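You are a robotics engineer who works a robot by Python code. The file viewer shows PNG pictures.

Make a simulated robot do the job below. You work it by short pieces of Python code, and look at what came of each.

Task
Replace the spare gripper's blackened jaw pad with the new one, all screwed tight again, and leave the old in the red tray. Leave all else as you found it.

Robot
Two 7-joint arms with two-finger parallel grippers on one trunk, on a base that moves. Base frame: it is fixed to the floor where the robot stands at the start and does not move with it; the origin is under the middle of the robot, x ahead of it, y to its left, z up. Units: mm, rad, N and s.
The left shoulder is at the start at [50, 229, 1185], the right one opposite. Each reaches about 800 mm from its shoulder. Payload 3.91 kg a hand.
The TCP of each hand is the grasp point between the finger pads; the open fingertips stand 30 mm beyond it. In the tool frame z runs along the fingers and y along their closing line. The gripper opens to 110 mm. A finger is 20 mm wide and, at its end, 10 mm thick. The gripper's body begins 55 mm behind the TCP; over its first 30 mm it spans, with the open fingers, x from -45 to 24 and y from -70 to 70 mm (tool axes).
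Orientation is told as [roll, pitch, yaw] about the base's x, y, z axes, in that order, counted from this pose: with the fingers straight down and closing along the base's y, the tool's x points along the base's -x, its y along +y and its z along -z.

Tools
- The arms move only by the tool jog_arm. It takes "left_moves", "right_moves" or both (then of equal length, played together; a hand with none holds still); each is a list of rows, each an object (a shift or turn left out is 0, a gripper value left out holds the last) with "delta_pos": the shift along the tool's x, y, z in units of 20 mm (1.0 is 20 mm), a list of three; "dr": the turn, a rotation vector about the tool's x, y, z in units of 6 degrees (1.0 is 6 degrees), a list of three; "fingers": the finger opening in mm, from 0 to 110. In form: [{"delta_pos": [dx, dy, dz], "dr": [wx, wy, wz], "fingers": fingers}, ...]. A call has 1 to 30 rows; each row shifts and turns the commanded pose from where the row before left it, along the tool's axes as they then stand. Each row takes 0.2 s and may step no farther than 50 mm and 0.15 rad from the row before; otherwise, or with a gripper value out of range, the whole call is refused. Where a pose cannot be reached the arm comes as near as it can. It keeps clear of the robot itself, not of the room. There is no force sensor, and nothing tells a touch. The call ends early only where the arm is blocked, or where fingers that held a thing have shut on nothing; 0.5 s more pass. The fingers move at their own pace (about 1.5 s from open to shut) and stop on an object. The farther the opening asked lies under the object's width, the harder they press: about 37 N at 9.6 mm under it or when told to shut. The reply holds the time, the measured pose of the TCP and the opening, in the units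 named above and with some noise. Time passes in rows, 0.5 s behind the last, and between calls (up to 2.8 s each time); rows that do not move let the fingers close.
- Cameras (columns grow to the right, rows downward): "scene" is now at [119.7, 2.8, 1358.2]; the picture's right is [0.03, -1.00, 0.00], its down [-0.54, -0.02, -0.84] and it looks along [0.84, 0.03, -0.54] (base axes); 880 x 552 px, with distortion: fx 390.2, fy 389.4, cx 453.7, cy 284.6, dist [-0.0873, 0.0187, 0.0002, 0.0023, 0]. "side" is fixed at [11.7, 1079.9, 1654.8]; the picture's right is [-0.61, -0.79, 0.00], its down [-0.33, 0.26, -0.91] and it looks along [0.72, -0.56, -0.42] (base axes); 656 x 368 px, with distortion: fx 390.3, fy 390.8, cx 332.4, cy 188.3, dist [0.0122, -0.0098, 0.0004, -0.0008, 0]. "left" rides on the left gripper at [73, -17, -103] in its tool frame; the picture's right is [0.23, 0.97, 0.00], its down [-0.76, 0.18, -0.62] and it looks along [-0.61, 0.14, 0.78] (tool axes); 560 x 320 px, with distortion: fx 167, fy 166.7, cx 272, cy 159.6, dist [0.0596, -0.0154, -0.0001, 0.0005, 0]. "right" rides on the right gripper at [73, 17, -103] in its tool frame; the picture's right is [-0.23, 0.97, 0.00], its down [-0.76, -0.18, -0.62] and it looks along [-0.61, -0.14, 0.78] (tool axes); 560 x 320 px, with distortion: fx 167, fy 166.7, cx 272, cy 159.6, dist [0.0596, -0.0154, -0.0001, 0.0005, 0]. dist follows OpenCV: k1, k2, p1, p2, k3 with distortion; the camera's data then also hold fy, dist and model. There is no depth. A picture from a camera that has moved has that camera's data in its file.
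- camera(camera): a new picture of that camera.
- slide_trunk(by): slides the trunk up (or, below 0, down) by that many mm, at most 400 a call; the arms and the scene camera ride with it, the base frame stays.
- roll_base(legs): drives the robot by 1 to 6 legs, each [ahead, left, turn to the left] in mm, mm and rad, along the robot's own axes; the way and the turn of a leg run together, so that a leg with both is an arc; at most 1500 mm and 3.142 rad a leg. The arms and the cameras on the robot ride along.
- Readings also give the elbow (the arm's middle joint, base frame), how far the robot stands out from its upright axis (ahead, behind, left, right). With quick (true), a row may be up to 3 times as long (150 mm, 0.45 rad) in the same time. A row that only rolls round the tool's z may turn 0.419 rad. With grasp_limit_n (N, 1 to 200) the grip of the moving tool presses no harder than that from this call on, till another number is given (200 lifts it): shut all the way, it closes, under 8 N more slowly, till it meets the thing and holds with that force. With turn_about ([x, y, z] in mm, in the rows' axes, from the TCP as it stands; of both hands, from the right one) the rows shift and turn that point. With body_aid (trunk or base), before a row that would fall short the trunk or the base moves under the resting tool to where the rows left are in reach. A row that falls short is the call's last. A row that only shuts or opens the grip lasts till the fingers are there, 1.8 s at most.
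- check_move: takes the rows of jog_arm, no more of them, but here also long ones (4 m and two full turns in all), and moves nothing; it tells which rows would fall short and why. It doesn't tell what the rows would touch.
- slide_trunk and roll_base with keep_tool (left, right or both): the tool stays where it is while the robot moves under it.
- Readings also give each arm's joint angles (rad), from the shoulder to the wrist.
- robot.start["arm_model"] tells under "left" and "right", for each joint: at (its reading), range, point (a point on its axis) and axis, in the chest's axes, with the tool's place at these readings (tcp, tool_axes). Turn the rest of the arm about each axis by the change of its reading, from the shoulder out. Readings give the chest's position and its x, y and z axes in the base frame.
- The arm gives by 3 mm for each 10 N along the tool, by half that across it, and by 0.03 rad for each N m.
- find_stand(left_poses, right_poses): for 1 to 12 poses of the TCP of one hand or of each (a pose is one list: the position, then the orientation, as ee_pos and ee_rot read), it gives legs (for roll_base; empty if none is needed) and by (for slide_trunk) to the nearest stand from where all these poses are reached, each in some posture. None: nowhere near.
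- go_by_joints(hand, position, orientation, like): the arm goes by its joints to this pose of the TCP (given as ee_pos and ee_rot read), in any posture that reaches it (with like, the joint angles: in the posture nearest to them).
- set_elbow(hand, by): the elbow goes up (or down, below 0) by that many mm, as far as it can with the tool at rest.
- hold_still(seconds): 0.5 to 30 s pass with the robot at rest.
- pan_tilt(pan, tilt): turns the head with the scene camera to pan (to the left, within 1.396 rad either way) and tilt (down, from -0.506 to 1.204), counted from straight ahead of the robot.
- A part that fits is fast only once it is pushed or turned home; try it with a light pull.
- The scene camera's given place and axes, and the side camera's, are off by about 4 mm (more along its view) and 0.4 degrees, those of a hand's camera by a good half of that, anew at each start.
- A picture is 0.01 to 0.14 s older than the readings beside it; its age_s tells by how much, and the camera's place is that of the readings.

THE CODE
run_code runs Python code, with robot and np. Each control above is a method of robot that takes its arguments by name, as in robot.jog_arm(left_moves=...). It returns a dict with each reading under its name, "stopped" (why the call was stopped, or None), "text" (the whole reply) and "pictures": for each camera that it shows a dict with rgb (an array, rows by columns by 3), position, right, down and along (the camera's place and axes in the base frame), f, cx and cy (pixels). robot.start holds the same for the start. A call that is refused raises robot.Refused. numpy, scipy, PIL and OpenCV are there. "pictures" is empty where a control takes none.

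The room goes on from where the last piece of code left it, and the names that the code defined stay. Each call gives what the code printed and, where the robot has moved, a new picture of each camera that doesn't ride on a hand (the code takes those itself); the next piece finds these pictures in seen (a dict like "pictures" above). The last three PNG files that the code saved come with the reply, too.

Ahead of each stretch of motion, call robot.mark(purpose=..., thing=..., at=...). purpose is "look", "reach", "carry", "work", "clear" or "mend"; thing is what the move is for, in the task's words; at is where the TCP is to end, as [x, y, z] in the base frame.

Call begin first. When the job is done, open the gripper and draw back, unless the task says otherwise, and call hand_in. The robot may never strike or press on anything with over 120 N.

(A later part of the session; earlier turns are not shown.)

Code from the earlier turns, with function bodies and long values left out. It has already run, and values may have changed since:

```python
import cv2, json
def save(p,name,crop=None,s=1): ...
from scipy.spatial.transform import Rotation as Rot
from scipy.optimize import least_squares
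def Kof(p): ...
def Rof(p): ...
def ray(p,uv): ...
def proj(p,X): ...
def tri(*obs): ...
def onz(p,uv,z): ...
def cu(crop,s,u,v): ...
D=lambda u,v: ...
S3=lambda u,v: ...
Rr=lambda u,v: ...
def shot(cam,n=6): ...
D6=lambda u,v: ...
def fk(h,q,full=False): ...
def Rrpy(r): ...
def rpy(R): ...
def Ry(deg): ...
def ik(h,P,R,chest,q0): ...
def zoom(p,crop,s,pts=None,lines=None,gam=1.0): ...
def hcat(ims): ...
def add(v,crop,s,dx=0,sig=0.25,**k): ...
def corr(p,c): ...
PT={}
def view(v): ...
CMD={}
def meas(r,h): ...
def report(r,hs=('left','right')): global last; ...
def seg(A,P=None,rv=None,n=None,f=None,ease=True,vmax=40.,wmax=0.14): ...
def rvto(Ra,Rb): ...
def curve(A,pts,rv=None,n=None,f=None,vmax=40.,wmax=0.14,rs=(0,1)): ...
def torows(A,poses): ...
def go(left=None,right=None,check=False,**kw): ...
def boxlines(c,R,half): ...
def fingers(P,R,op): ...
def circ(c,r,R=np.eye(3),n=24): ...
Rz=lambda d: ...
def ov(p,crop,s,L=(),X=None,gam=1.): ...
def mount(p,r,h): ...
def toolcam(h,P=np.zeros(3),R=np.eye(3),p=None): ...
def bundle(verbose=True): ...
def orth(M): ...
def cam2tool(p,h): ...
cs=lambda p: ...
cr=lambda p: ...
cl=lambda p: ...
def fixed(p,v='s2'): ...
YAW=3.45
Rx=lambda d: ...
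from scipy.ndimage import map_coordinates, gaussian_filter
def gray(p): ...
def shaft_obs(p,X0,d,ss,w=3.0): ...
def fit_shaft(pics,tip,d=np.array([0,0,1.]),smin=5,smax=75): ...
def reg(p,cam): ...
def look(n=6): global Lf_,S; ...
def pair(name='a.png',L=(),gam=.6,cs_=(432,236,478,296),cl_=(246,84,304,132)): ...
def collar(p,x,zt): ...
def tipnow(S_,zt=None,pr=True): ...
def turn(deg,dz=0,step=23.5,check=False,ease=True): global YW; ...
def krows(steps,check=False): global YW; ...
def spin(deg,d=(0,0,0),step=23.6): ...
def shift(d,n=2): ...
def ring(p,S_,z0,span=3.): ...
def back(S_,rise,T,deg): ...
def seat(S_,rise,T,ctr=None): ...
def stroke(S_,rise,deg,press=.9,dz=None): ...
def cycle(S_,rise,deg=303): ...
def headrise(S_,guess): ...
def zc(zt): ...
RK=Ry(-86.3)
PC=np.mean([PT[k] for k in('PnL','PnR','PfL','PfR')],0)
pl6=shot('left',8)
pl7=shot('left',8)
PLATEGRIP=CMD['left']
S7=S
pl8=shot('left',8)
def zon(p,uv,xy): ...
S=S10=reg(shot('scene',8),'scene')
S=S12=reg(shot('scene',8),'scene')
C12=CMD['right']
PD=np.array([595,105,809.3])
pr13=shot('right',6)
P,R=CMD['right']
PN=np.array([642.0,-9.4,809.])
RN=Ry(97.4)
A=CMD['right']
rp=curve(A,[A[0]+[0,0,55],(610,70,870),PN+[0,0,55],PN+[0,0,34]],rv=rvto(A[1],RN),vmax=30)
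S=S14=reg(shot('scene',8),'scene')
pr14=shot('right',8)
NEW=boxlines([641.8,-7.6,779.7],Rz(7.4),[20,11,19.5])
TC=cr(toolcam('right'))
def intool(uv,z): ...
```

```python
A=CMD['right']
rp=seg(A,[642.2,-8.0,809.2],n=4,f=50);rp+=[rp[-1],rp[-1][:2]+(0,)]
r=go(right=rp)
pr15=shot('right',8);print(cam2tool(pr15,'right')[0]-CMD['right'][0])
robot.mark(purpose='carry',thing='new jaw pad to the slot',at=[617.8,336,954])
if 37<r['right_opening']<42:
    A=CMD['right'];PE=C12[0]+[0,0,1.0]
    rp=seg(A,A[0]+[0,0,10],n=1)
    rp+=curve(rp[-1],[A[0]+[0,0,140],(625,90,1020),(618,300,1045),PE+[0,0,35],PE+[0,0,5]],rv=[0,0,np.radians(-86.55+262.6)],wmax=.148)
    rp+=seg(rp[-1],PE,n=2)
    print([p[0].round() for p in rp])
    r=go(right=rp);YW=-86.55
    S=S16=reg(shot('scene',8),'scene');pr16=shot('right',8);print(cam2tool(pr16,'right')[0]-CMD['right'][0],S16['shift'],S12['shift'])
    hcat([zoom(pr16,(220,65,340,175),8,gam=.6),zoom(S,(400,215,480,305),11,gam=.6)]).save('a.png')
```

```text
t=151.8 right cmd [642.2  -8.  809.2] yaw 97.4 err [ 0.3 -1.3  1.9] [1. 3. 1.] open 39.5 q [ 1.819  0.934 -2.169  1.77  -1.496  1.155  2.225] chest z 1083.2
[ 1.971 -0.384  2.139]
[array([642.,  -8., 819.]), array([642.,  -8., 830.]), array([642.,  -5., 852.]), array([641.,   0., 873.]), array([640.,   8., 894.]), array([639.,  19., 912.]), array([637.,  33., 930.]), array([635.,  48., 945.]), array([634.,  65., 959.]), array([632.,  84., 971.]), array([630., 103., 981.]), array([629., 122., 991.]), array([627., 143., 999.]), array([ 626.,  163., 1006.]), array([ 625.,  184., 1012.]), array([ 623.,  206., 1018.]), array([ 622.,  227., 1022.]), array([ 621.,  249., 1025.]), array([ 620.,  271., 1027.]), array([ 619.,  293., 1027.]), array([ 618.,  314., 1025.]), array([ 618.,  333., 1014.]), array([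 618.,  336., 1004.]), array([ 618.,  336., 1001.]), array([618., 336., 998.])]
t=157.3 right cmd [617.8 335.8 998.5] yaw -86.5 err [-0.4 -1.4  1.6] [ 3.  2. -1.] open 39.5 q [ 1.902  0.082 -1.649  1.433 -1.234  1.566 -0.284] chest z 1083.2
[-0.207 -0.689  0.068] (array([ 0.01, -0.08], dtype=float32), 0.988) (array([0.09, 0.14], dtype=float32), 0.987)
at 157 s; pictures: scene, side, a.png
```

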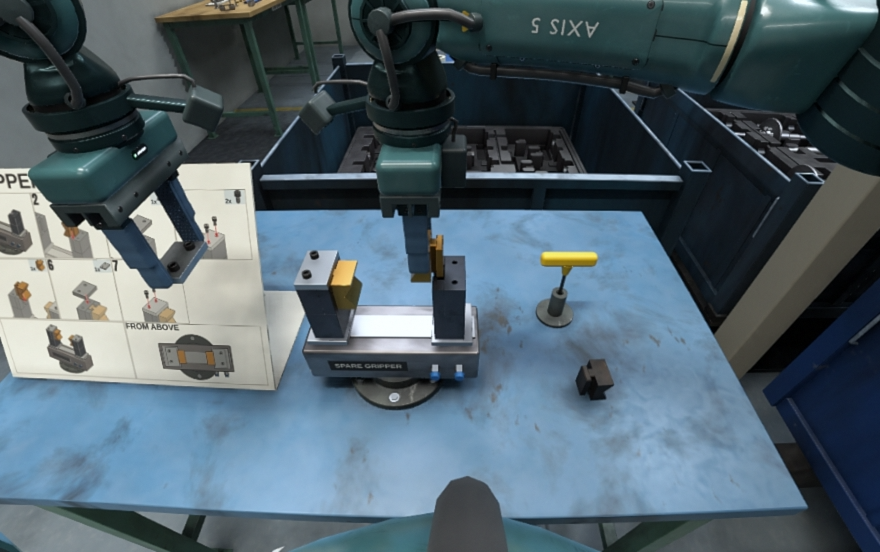

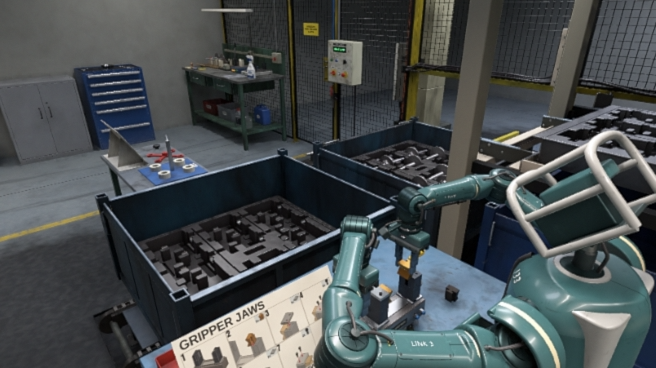

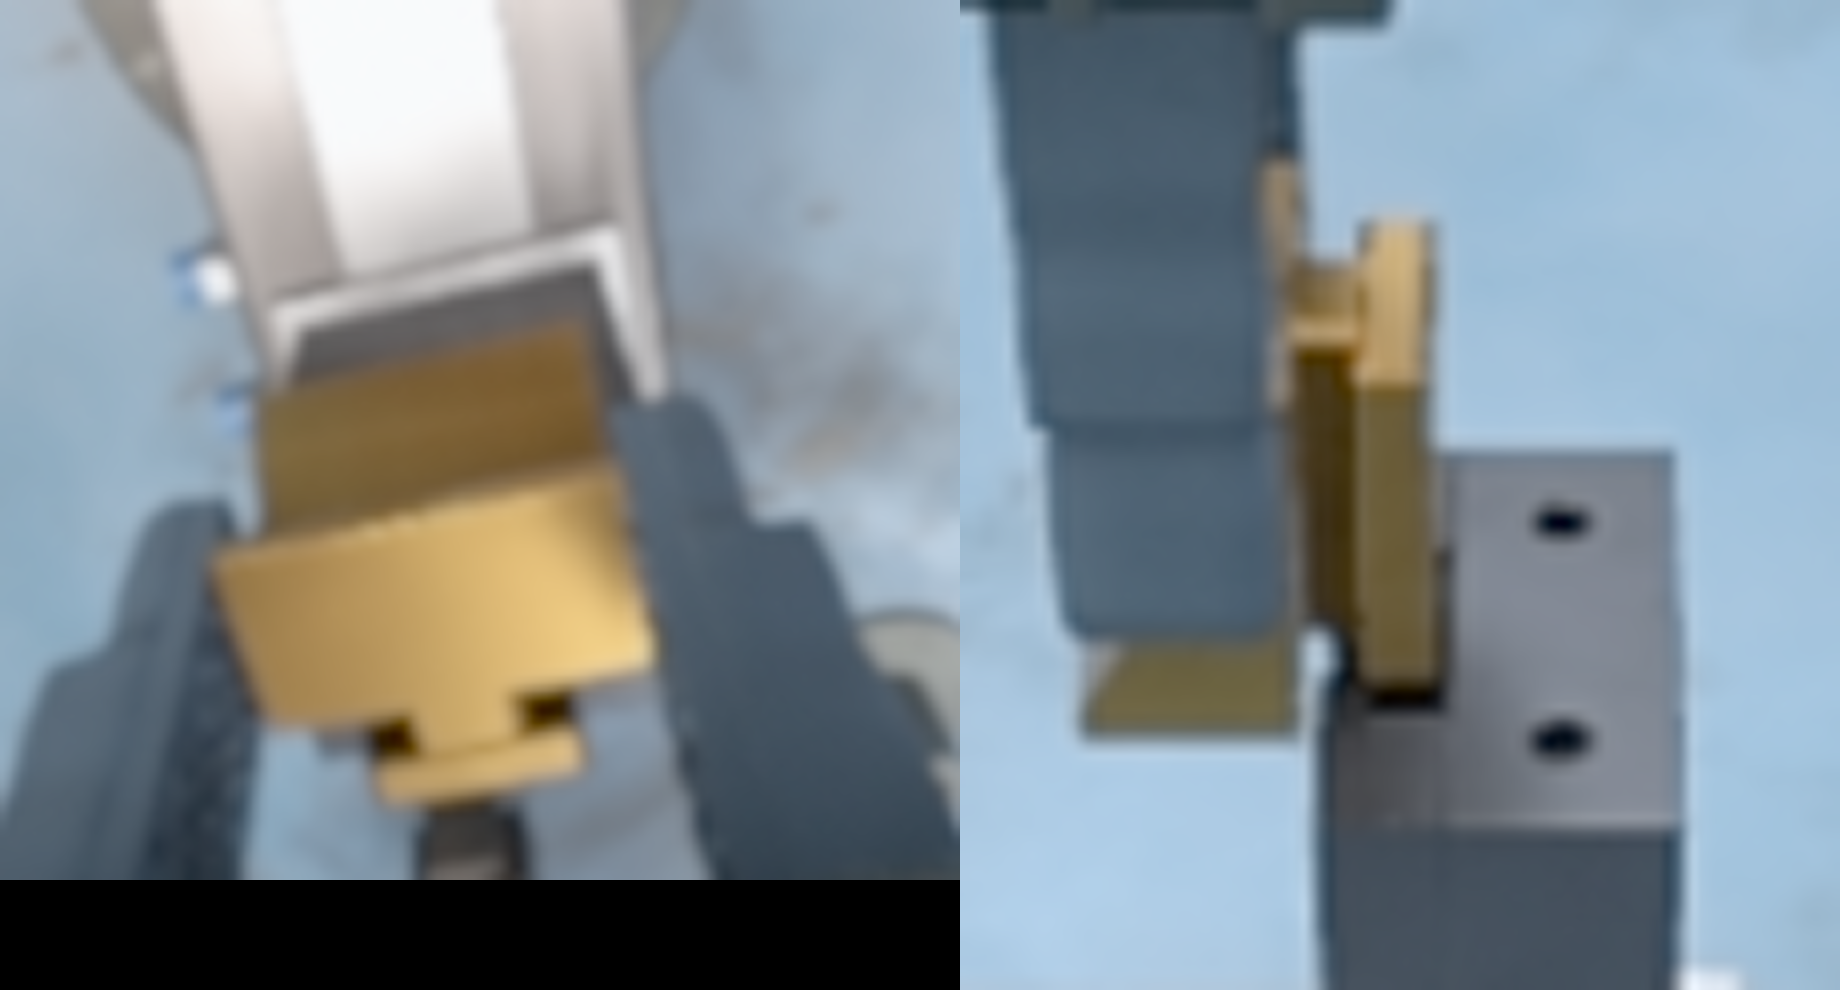

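```python
A=CMD['right']
robot.mark(purpose='work',thing='new jaw pad: slide into the slot',at=[617.4,335.4,955])
rp=seg(A,A[0]+[-.4,-.35,-1.2],n=1);rp+=seg(rp[-1],rp[-1][0]+[0,0,-6],n=3,ease=False)
r=go(right=rp)
S=S17=reg(shot('scene',8),'scene');pr17=shot('right',8);print(cam2tool(pr17,'right')[0]-CMD['right'][0])
hcat([zoom(pr17,(220,65,340,175),8,gam=.6),zoom(S,(400,215,480,305),11,gam=.6)]).save('a.png')
```

```text
t=158.6 right cmd [617.4  335.45 991.3 ] yaw -86.5 err [ 0.3 -0.3  0.8] [ 3. -2. -1.] open 39.5 q [ 1.894  0.086 -1.658  1.45  -1.246  1.553 -0.274] chest z 1083.1
[ 0.582 -0.436 -0.041]
at 159 s; pictures: scene, side, a.png
```

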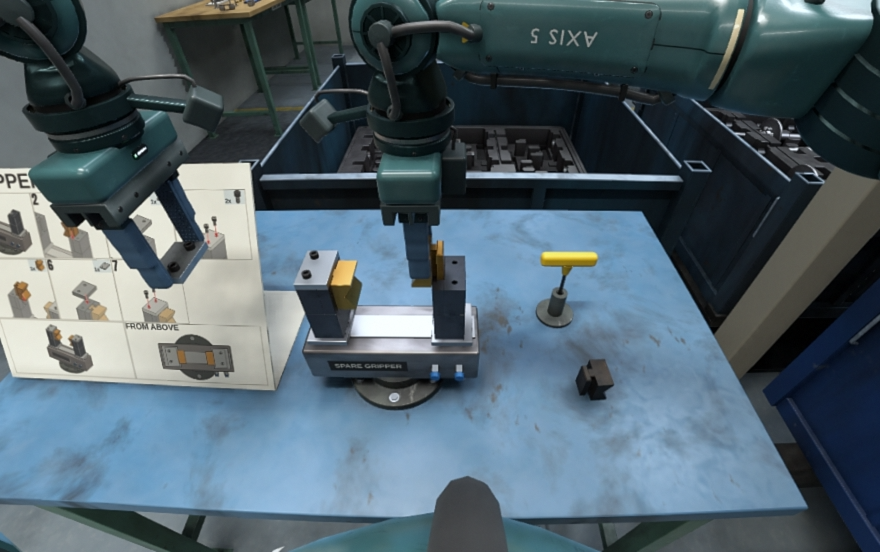

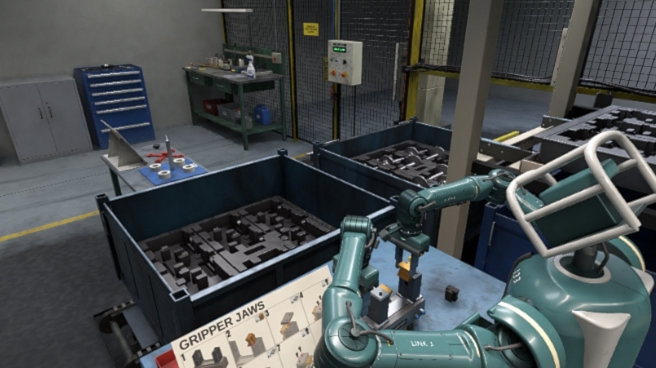

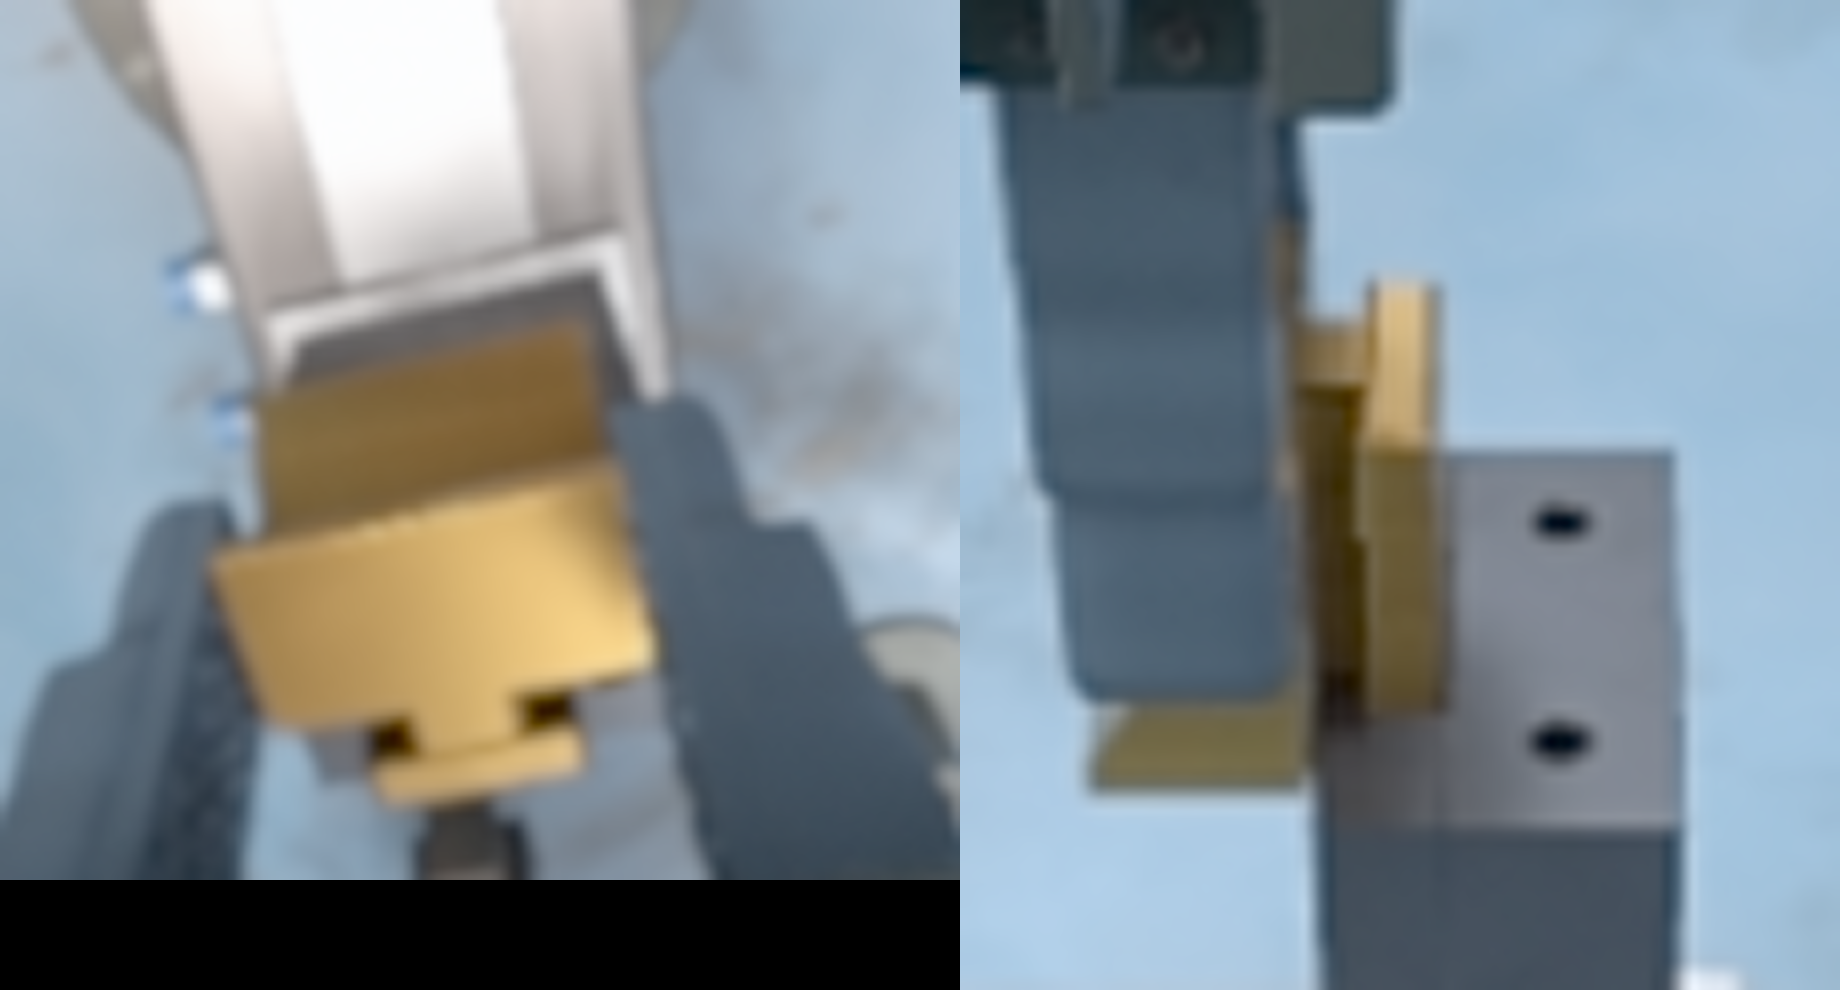

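```python
A=CMD['right']
rp=seg(A,[617.3,335.3,958],n=5);rp+=seg(rp[-1],[617.3,335.3,951.8],n=3,ease=False)
r=go(right=rp)
S=S18=reg(shot('scene',8),'scene');pr18=shot('right',8);print(cam2tool(pr18,'right')[0]-CMD['right'][0],S['shift'],S10['shift'])
hcat([zoom(pr18,(220,65,340,175),8,gam=.6),zoom(S,(400,235,480,315),12,gam=.6)]).save('a.png')
```

```text
t=160.4 right cmd [617.3 335.3 951.8] yaw -86.5 err [ 0.2 -0.3  5.4] [ 1.  0. -3.] open 39.5 q [ 1.836  0.086 -1.698  1.473 -1.297  1.496 -0.26 ] chest z 1083.3
[ 0.231 -0.366  4.069] (array([-0.15, -0.08], dtype=float32), 0.988) (array([-0.01,  0.14], dtype=float32), 0.984)
at 160 s; pictures: scene, side, a.png
```

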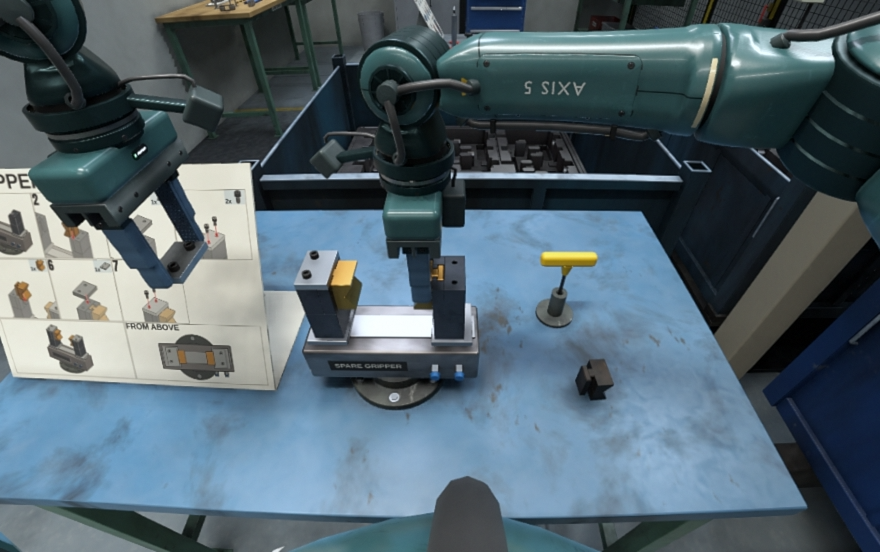

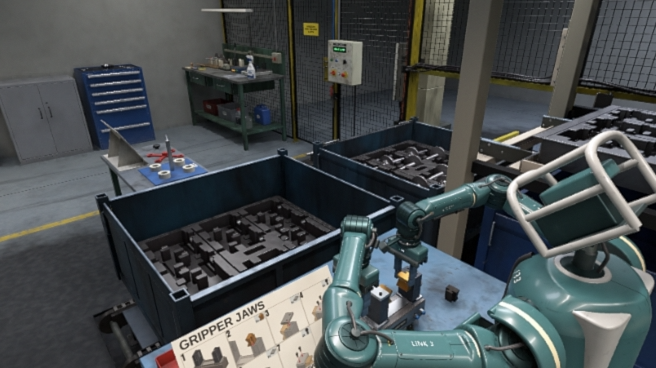

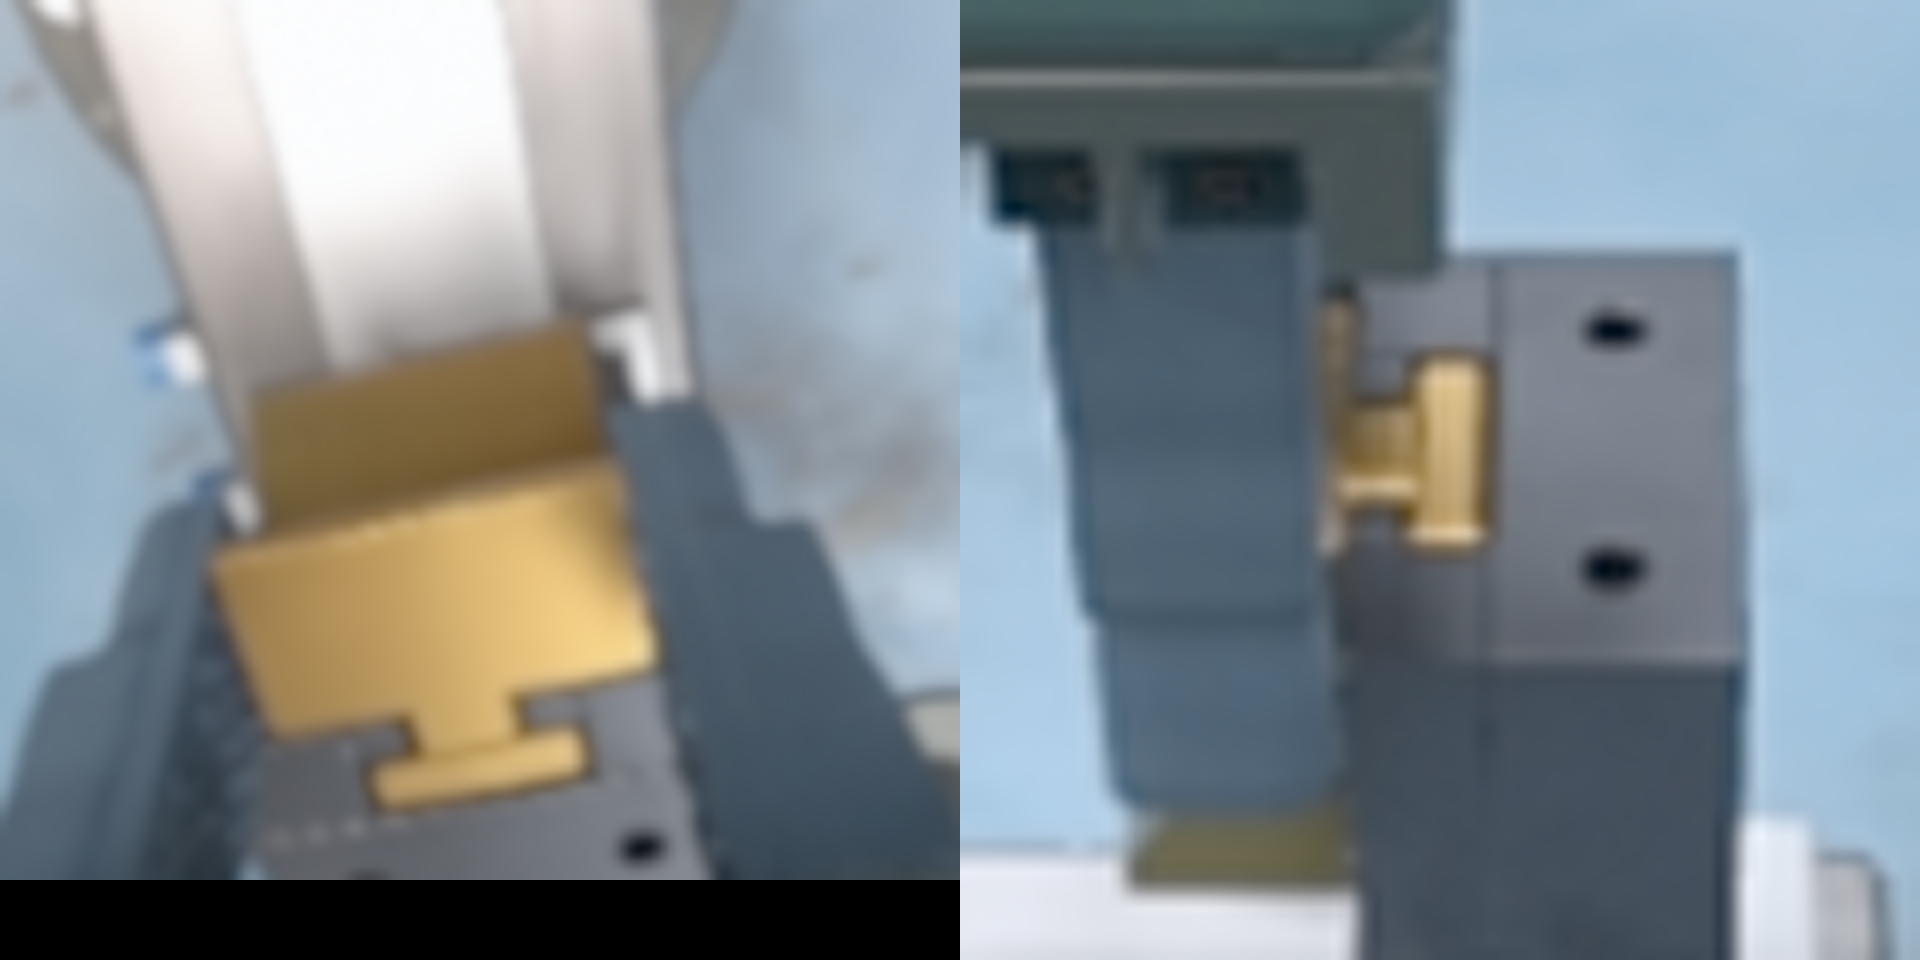

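```python
A=CMD['right']
robot.mark(purpose='clear',thing='new jaw pad',at=[617.3,335.3,1000])
rp=seg(A,A[0]+[0,0,3],n=1);rp+=[rp[-1][:2]+(52,)]
r=go(right=rp)
A=CMD['right'];B=CMD['left']
PKh=np.array([728.8,145.8,935.])
rp=seg(A,A[0]+[0,0,22],n=1);rp+=curve(rp[-1],[A[0]+[0,0,70],(660,250,1020),PKh+[0,0,55],PKh],rv=rvto(A[1],RK),f=42)
PLh=PLATEGRIP[0]+[0,0,9]
lp=[B+(None,)]*2+curve(B,[(615,380,1030),PLh+[0,0,35],PLh],vmax=30)
print(len(rp),len(lp))
robot.mark(purpose='carry',thing='cover plate with its screws, back onto the jaw',at=list(PLATEGRIP[0]))
r=go(left=lp,right=rp);YW=-86.3
S=S19=reg(shot('scene',8),'scene');pl19=shot('left',8);pr19=shot('right',6);print(cam2tool(pl19,'left')[0]-CMD['left'][0],cam2tool(pr19,'right')[0]-CMD['right'][0],S['shift'])
hcat([zoom(pl19,(210,65,330,175),8,gam=.6),zoom(S,(410,240,480,305),13,gam=.6)]).save('a.png')
L=boxlines(PT['key'],Rz(3.4),[8,39,8])+[circ(PT['hbase'],30)]
hcat([ov(S,(525,200,615,335),8,L),ov(cr(pr19),(220,55,330,170),8,L)]).save('b.png')
```

```text
t=161.1 right cmd [617.3 335.3 954.8] yaw -86.5 err [-0.9 -1.4  1.9] [-1. -2. -3.] open 51.4 q [ 1.838  0.087 -1.698  1.477 -1.297  1.496 -0.258] chest z 1083.1
9 13
t=164.1 left cmd [619.24 305.52 987.8 ] yaw 93.5 err [ 2.1 -1.5 -1.3] [-4. -0. -1.] open 55.5 q [ 2.009  0.302 -1.819  1.644 -1.159  1.438 -0.257] chest z 1083.5
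t=164.1 right cmd [728.8 145.8 935. ] yaw -86.3 err [-0.7 -1.3  2.7] [ 2. -1.  3.] open 41.6 q [ 1.772  0.473 -1.758  1.354 -1.375  1.518 -0.771] chest z 1083.5
[ 1.905 -0.416 -2.581] [ 0.387 -1.293  1.046] (array([0.09, 0.12], dtype=float32), 0.987)
at 164 s; pictures: scene, side, a.png, b.png
```

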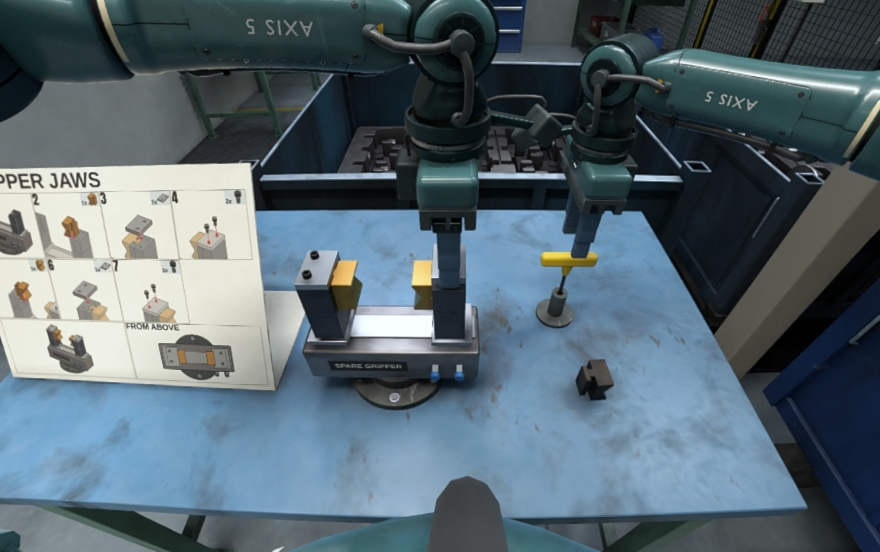

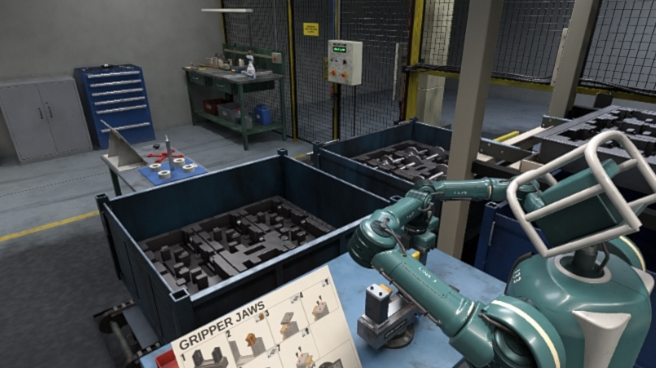

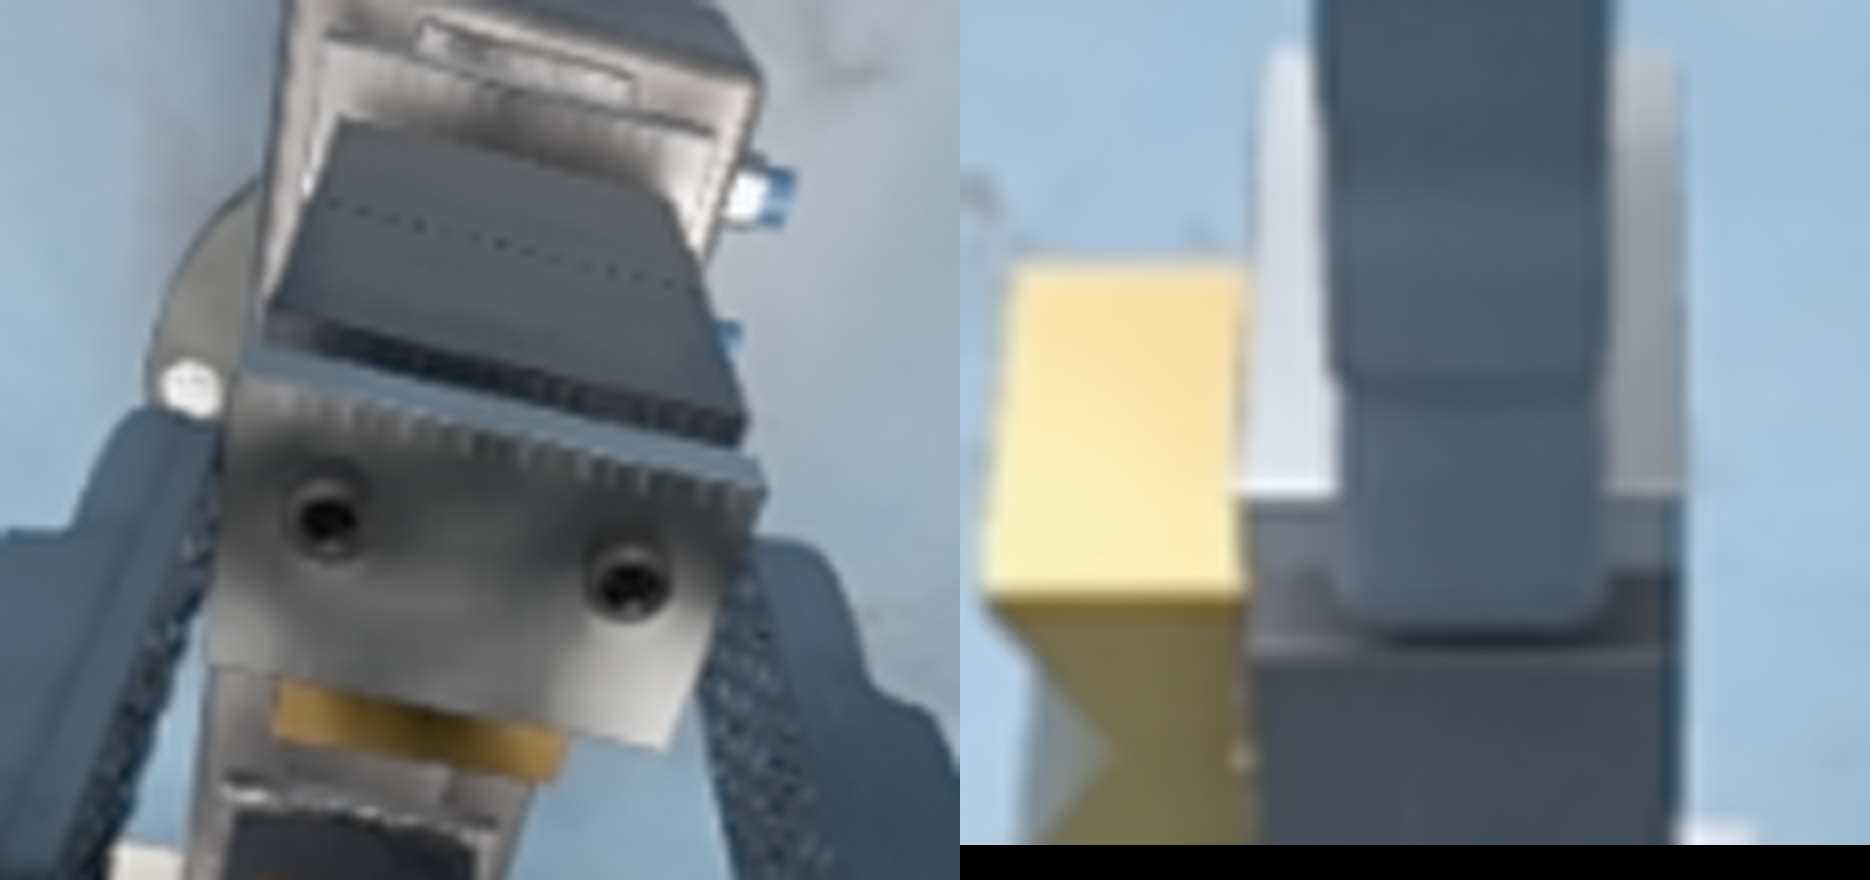

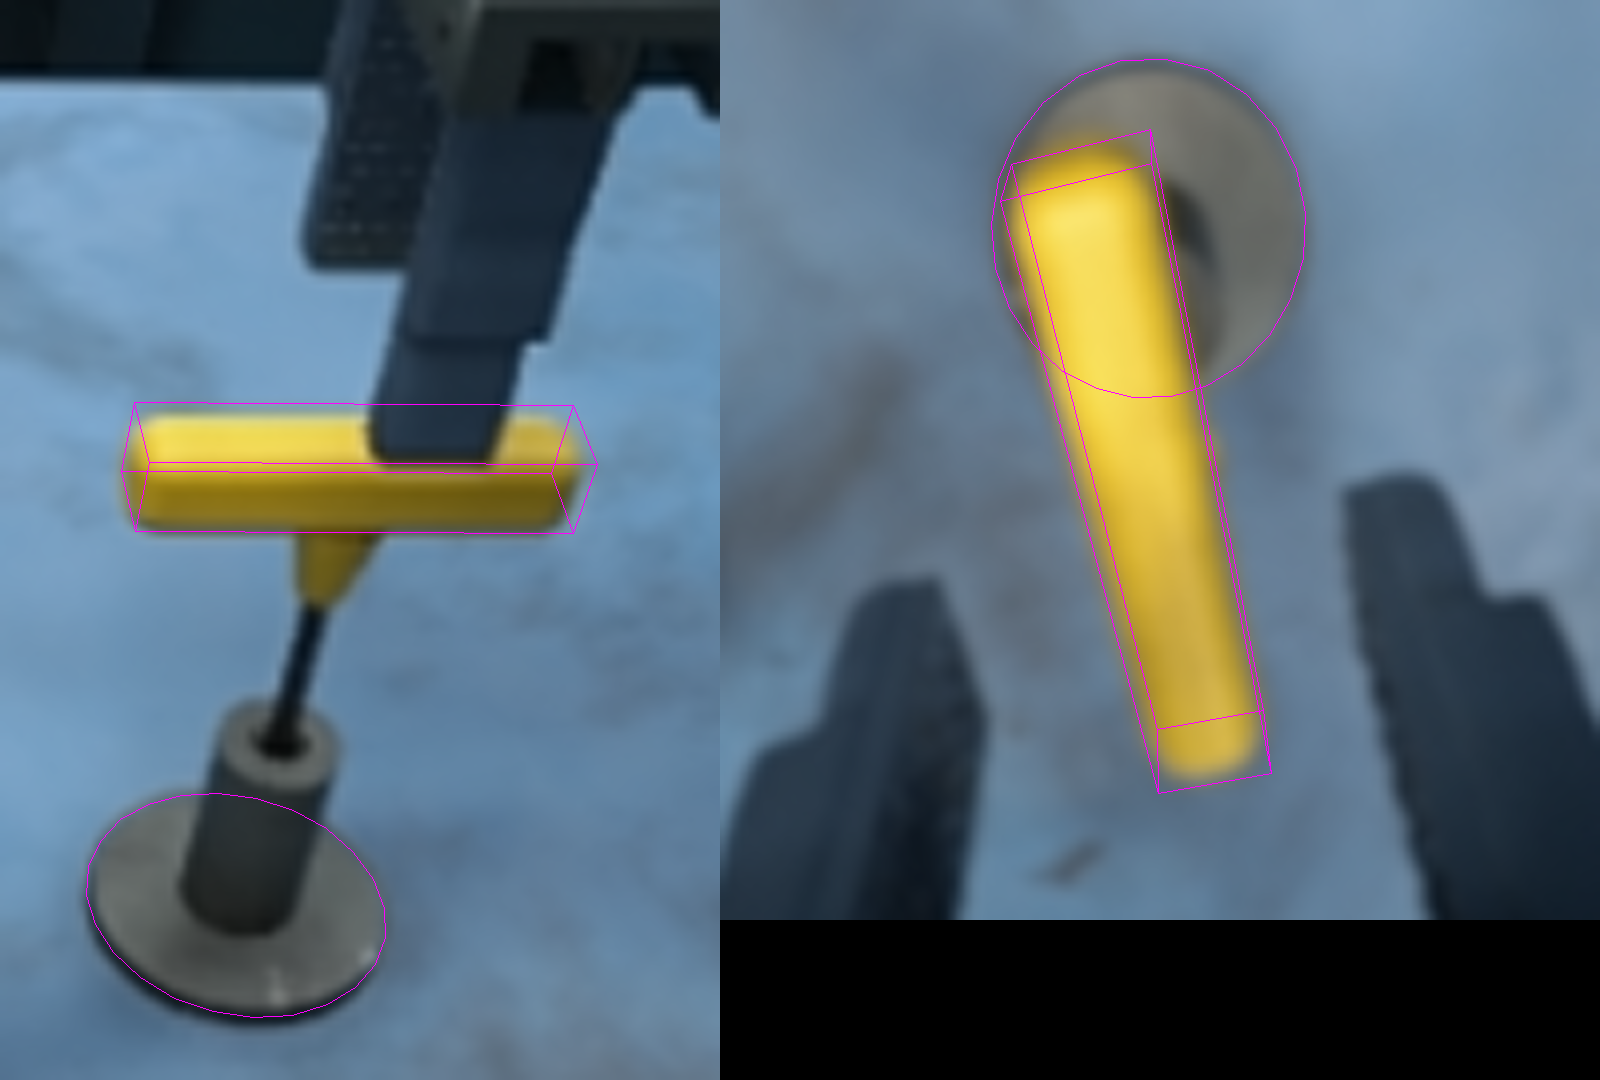

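```python
A=CMD['right'];B=CMD['left']
rp=seg(A,[728.3,146.0,891.5],n=4,f=30);rp+=[rp[-1],rp[-1][:2]+(0,)]
lp=seg(B,B[0]+[0,.1,-7.3],n=5)
r=go(left=lp,right=rp);KEYPOSE2=CMD['right']
def ecc2(a,b,box):
    A_=gray(a)[box[1]:box[3],box[0]:box[2]].astype(np.float32);B_=gray(b)[box[1]:box[3],box[0]:box[2]].astype(np.float32)
    cc,W=cv2.findTransformECC(A_,B_,np.eye(2,3,dtype=np.float32),cv2.MOTION_TRANSLATION,(3,100,1e-6),None,3);return W[:,2].round(2),round(cc,3)
def platecheck():
    global S,pl_
    S=reg(shot('scene',8),'scene');pl_=shot('left',8);print(cam2tool(pl_,'left')[0]-CMD['left'][0],S['shift'],S7['shift'])
    print('left cam: jaw vs grip picture',ecc2(pl7,pl_,(236,70,312,106)),'scene: hand',ecc2(S7,S,(415,200,484,245)),'jaw',ecc2(S7,S,(425,312,482,345)))
    hcat([zoom(pl_,(210,65,330,175),8,gam=.6),zoom(S,(420,265,480,315),16,gam=.6)]).save('a.png')
platecheck()
```

```text
t=166.0 left cmd [619.24 305.62 980.5 ] yaw 93.5 err [ 0.2 -1.4  0.7] [-4. -0. -1.] open 55.5 q [ 1.998  0.3   -1.826  1.653 -1.169  1.426 -0.25 ] chest z 1083.5
t=166.0 right cmd [728.3 146.  891.5] yaw -86.3 err [-1.2 -0.4  0.6] [ 2. -1.  3.] open 16.3 q [ 1.7    0.473 -1.782  1.365 -1.424  1.445 -0.759] chest z 1083.5
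[-0.902 -0.587 -0.719] (array([-0.02,  0.11], dtype=float32), 0.987) (array([-0.06, -0.09], dtype=float32), 0.984)
left cam: jaw vs grip picture (array([-0.55,  0.51], dtype=float32), 0.977) scene: hand (array([ 0.34, -1.86], dtype=float32), 0.975) jaw (array([-0.01,  0.17], dtype=float32), 0.995)
at 166 s; pictures: scene, side, a.png
```

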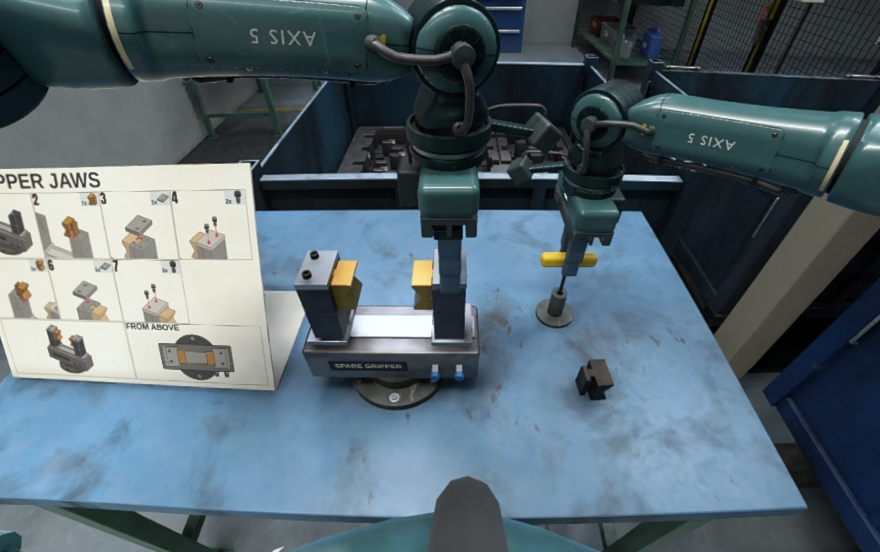

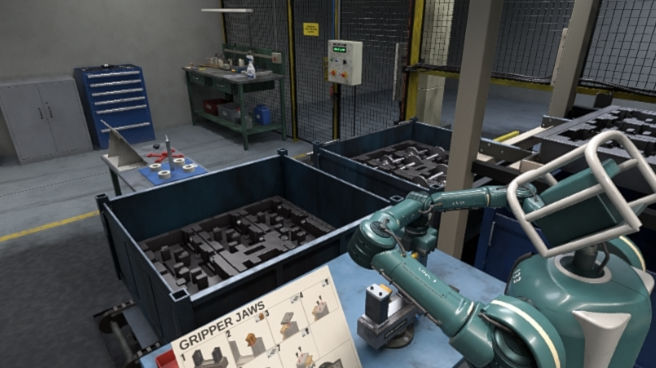

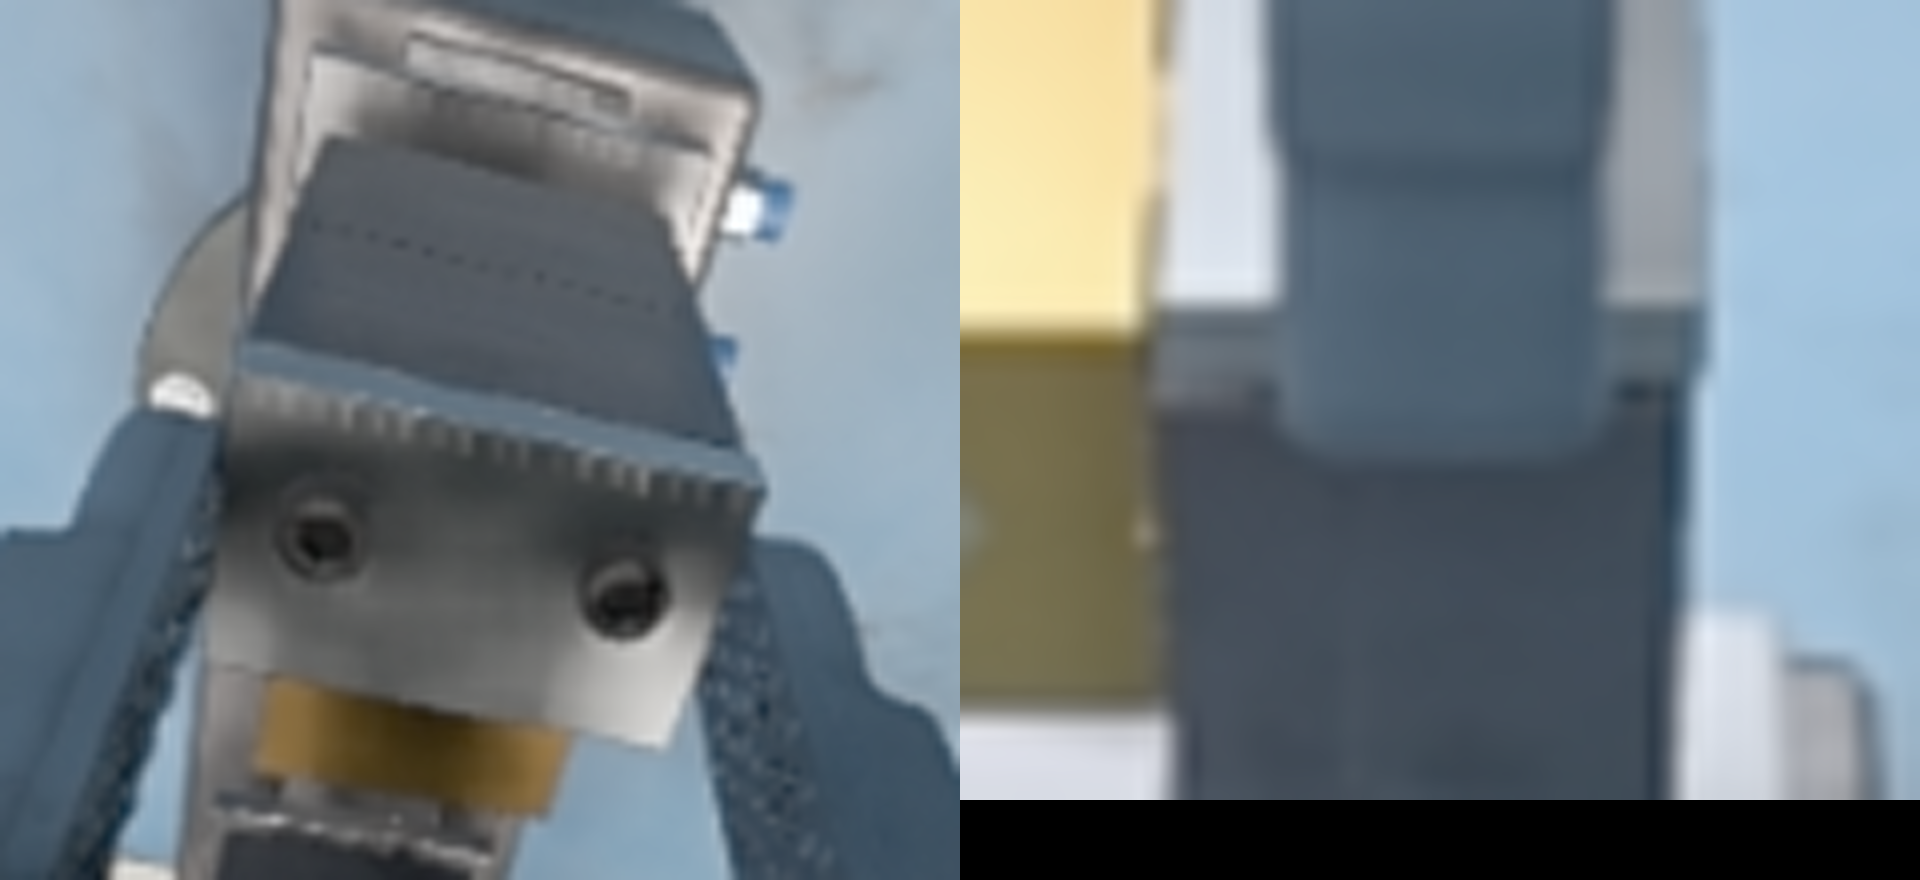

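```python
L7=cl(pl7)
JC=np.array([PC[0],PC[1],0]);EX=Rz(YAW)[:,0];EY=Rz(YAW)[:,1]
def castpt(p,uv):
    o,d=ray(p,uv);t=((JC-18*EY-o)@EY)/(d@EY);X=o+d*t
    if t>0 and abs((X-JC)@EX)<31 and 862<X[2]<946: return X
    X=o+d*(858-o[2])/d[2]
    if abs((X-JC)@EX)<46 and (X-JC)@EY>-48: return X
    return None
pts=[];uvs=[]
from matplotlib.path import Path as MP
poly=MP([cu((210,65),8,*q) for q in[(235,325),(270,0),(790,0),(780,330),(765,430)]])
for v in range(60,125):
    for u in range(230,320):
        if poly.contains_point((u,v)):
            X=castpt(L7,(u,v))
            if X is not None: pts.append(X);uvs.append((u,v))
pts=np.array(pts);uvs=np.array(uvs)
def hp(p): g=np.log(gray(p)+15);return gaussian_filter(g,.7)-gaussian_filter(g,2.5)
ref=hp(L7)[uvs[:,1],uvs[:,0]];PCm=PC-[0,0,3]
def plateoff(p,x0=np.zeros(6)):
    g=hp(p)
    def f(x):
        X=(pts-PCm-x[:3])@Rot.from_rotvec(x[3:]/1000).as_matrix()+PCm;uv=proj(L7,X)
        return np.r_[(map_coordinates(g,[uv[:,1],uv[:,0]],order=3)-ref)/.1,x[3:]/6]
    s=least_squares(f,x0,loss='soft_l1',f_scale=.5,diff_step=None,x_scale=1.);return s.x.round(2)
print(len(pts),'now',plateoff(pl_,np.r_[0,0,2,0,0,0.]),'before closing',plateoff(pl6),'lifted',plateoff(pl8,np.r_[0,0,9,0,0,0.]))
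```

```text
Traceback (most recent call last):
  File "code58", line 11, in <module>
    from matplotlib.path import Path as MP
ModuleNotFoundError: No module named 'matplotlib'
at 166 s; pictures: none, as the robot has not moved
```

```python
pts=[];uvs=[]
poly=np.array([cu((210,65),8,*q) for q in[(235,325),(270,0),(790,0),(780,330),(765,430)]],np.float32)
for v in range(60,125):
    for u in range(230,320):
        if cv2.pointPolygonTest(poly,(float(u),float(v)),False)>0:
            X=castpt(L7,(u,v))
            if X is not None: pts.append(X);uvs.append((u,v))
pts=np.array(pts);uvs=np.array(uvs)
def hp(p): g=np.log(gray(p).astype(float)+15);return gaussian_filter(g,.7)-gaussian_filter(g,2.5)
ref=hp(L7)[uvs[:,1],uvs[:,0]];PCm=PC-[0,0,3]
def plateoff(p,x0=np.zeros(6)):
    g=hp(p)
    def f(x):
        X=(pts-PCm-x[:3])@Rot.from_rotvec(x[3:]/1000).as_matrix()+PCm;uv=proj(L7,X)
        return np.r_[(map_coordinates(g,[uv[:,1],uv[:,0]],order=3)-ref)/.1,x[3:]/6]
    s=least_squares(f,x0,loss='soft_l1',f_scale=.5);return s.x.round(2)
print(len(pts),'now',plateoff(pl_,np.r_[0,0,2,0,0,0.]),'before closing',plateoff(pl6),'lifted',plateoff(pl8,np.r_[0,0,9,0,0,0.]))
```

```text
3103 now [-0.02 -0.82  2.07 -4.48  1.92  0.76] before closing [ 0.75 -0.06 -0.78  1.57 -0.63 -0.95] lifted [ 0.78  0.38  8.35 -2.78 -1.52  2.07]
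at 166 s; pictures: none, as the robot has not moved
```

```python
B=CMD['left']
lp=seg(B,B[0]+[.1,.8,-.6],n=1);lp+=seg(lp[-1],lp[-1][0]+[0,0,-2.1],n=2)
r=go(left=lp);platecheck();print(plateoff(pl_))
```

```text
t=167.0 left cmd [619.34 306.42 977.8 ] yaw 93.5 err [-0.1 -0.  -0. ] [-4. -0. -1.] open 55.5 q [ 1.995  0.305 -1.827  1.658 -1.173  1.422 -0.248] chest z 1083.5
[-0.144 -0.073 -0.541] (array([-0.03,  0.09], dtype=float32), 0.987) (array([-0.06, -0.09], dtype=float32), 0.984)
left cam: jaw vs grip picture (array([-0.06, -0.18], dtype=float32), 0.989) scene: hand (array([-1.35, -0.15], dtype=float32), 0.989) jaw (array([-0.01,  0.18], dtype=float32), 0.996)
[ 0.07  0.53 -0.14 -4.65  1.86  0.6 ]
at 167 s; pictures: scene, side, a.png
```

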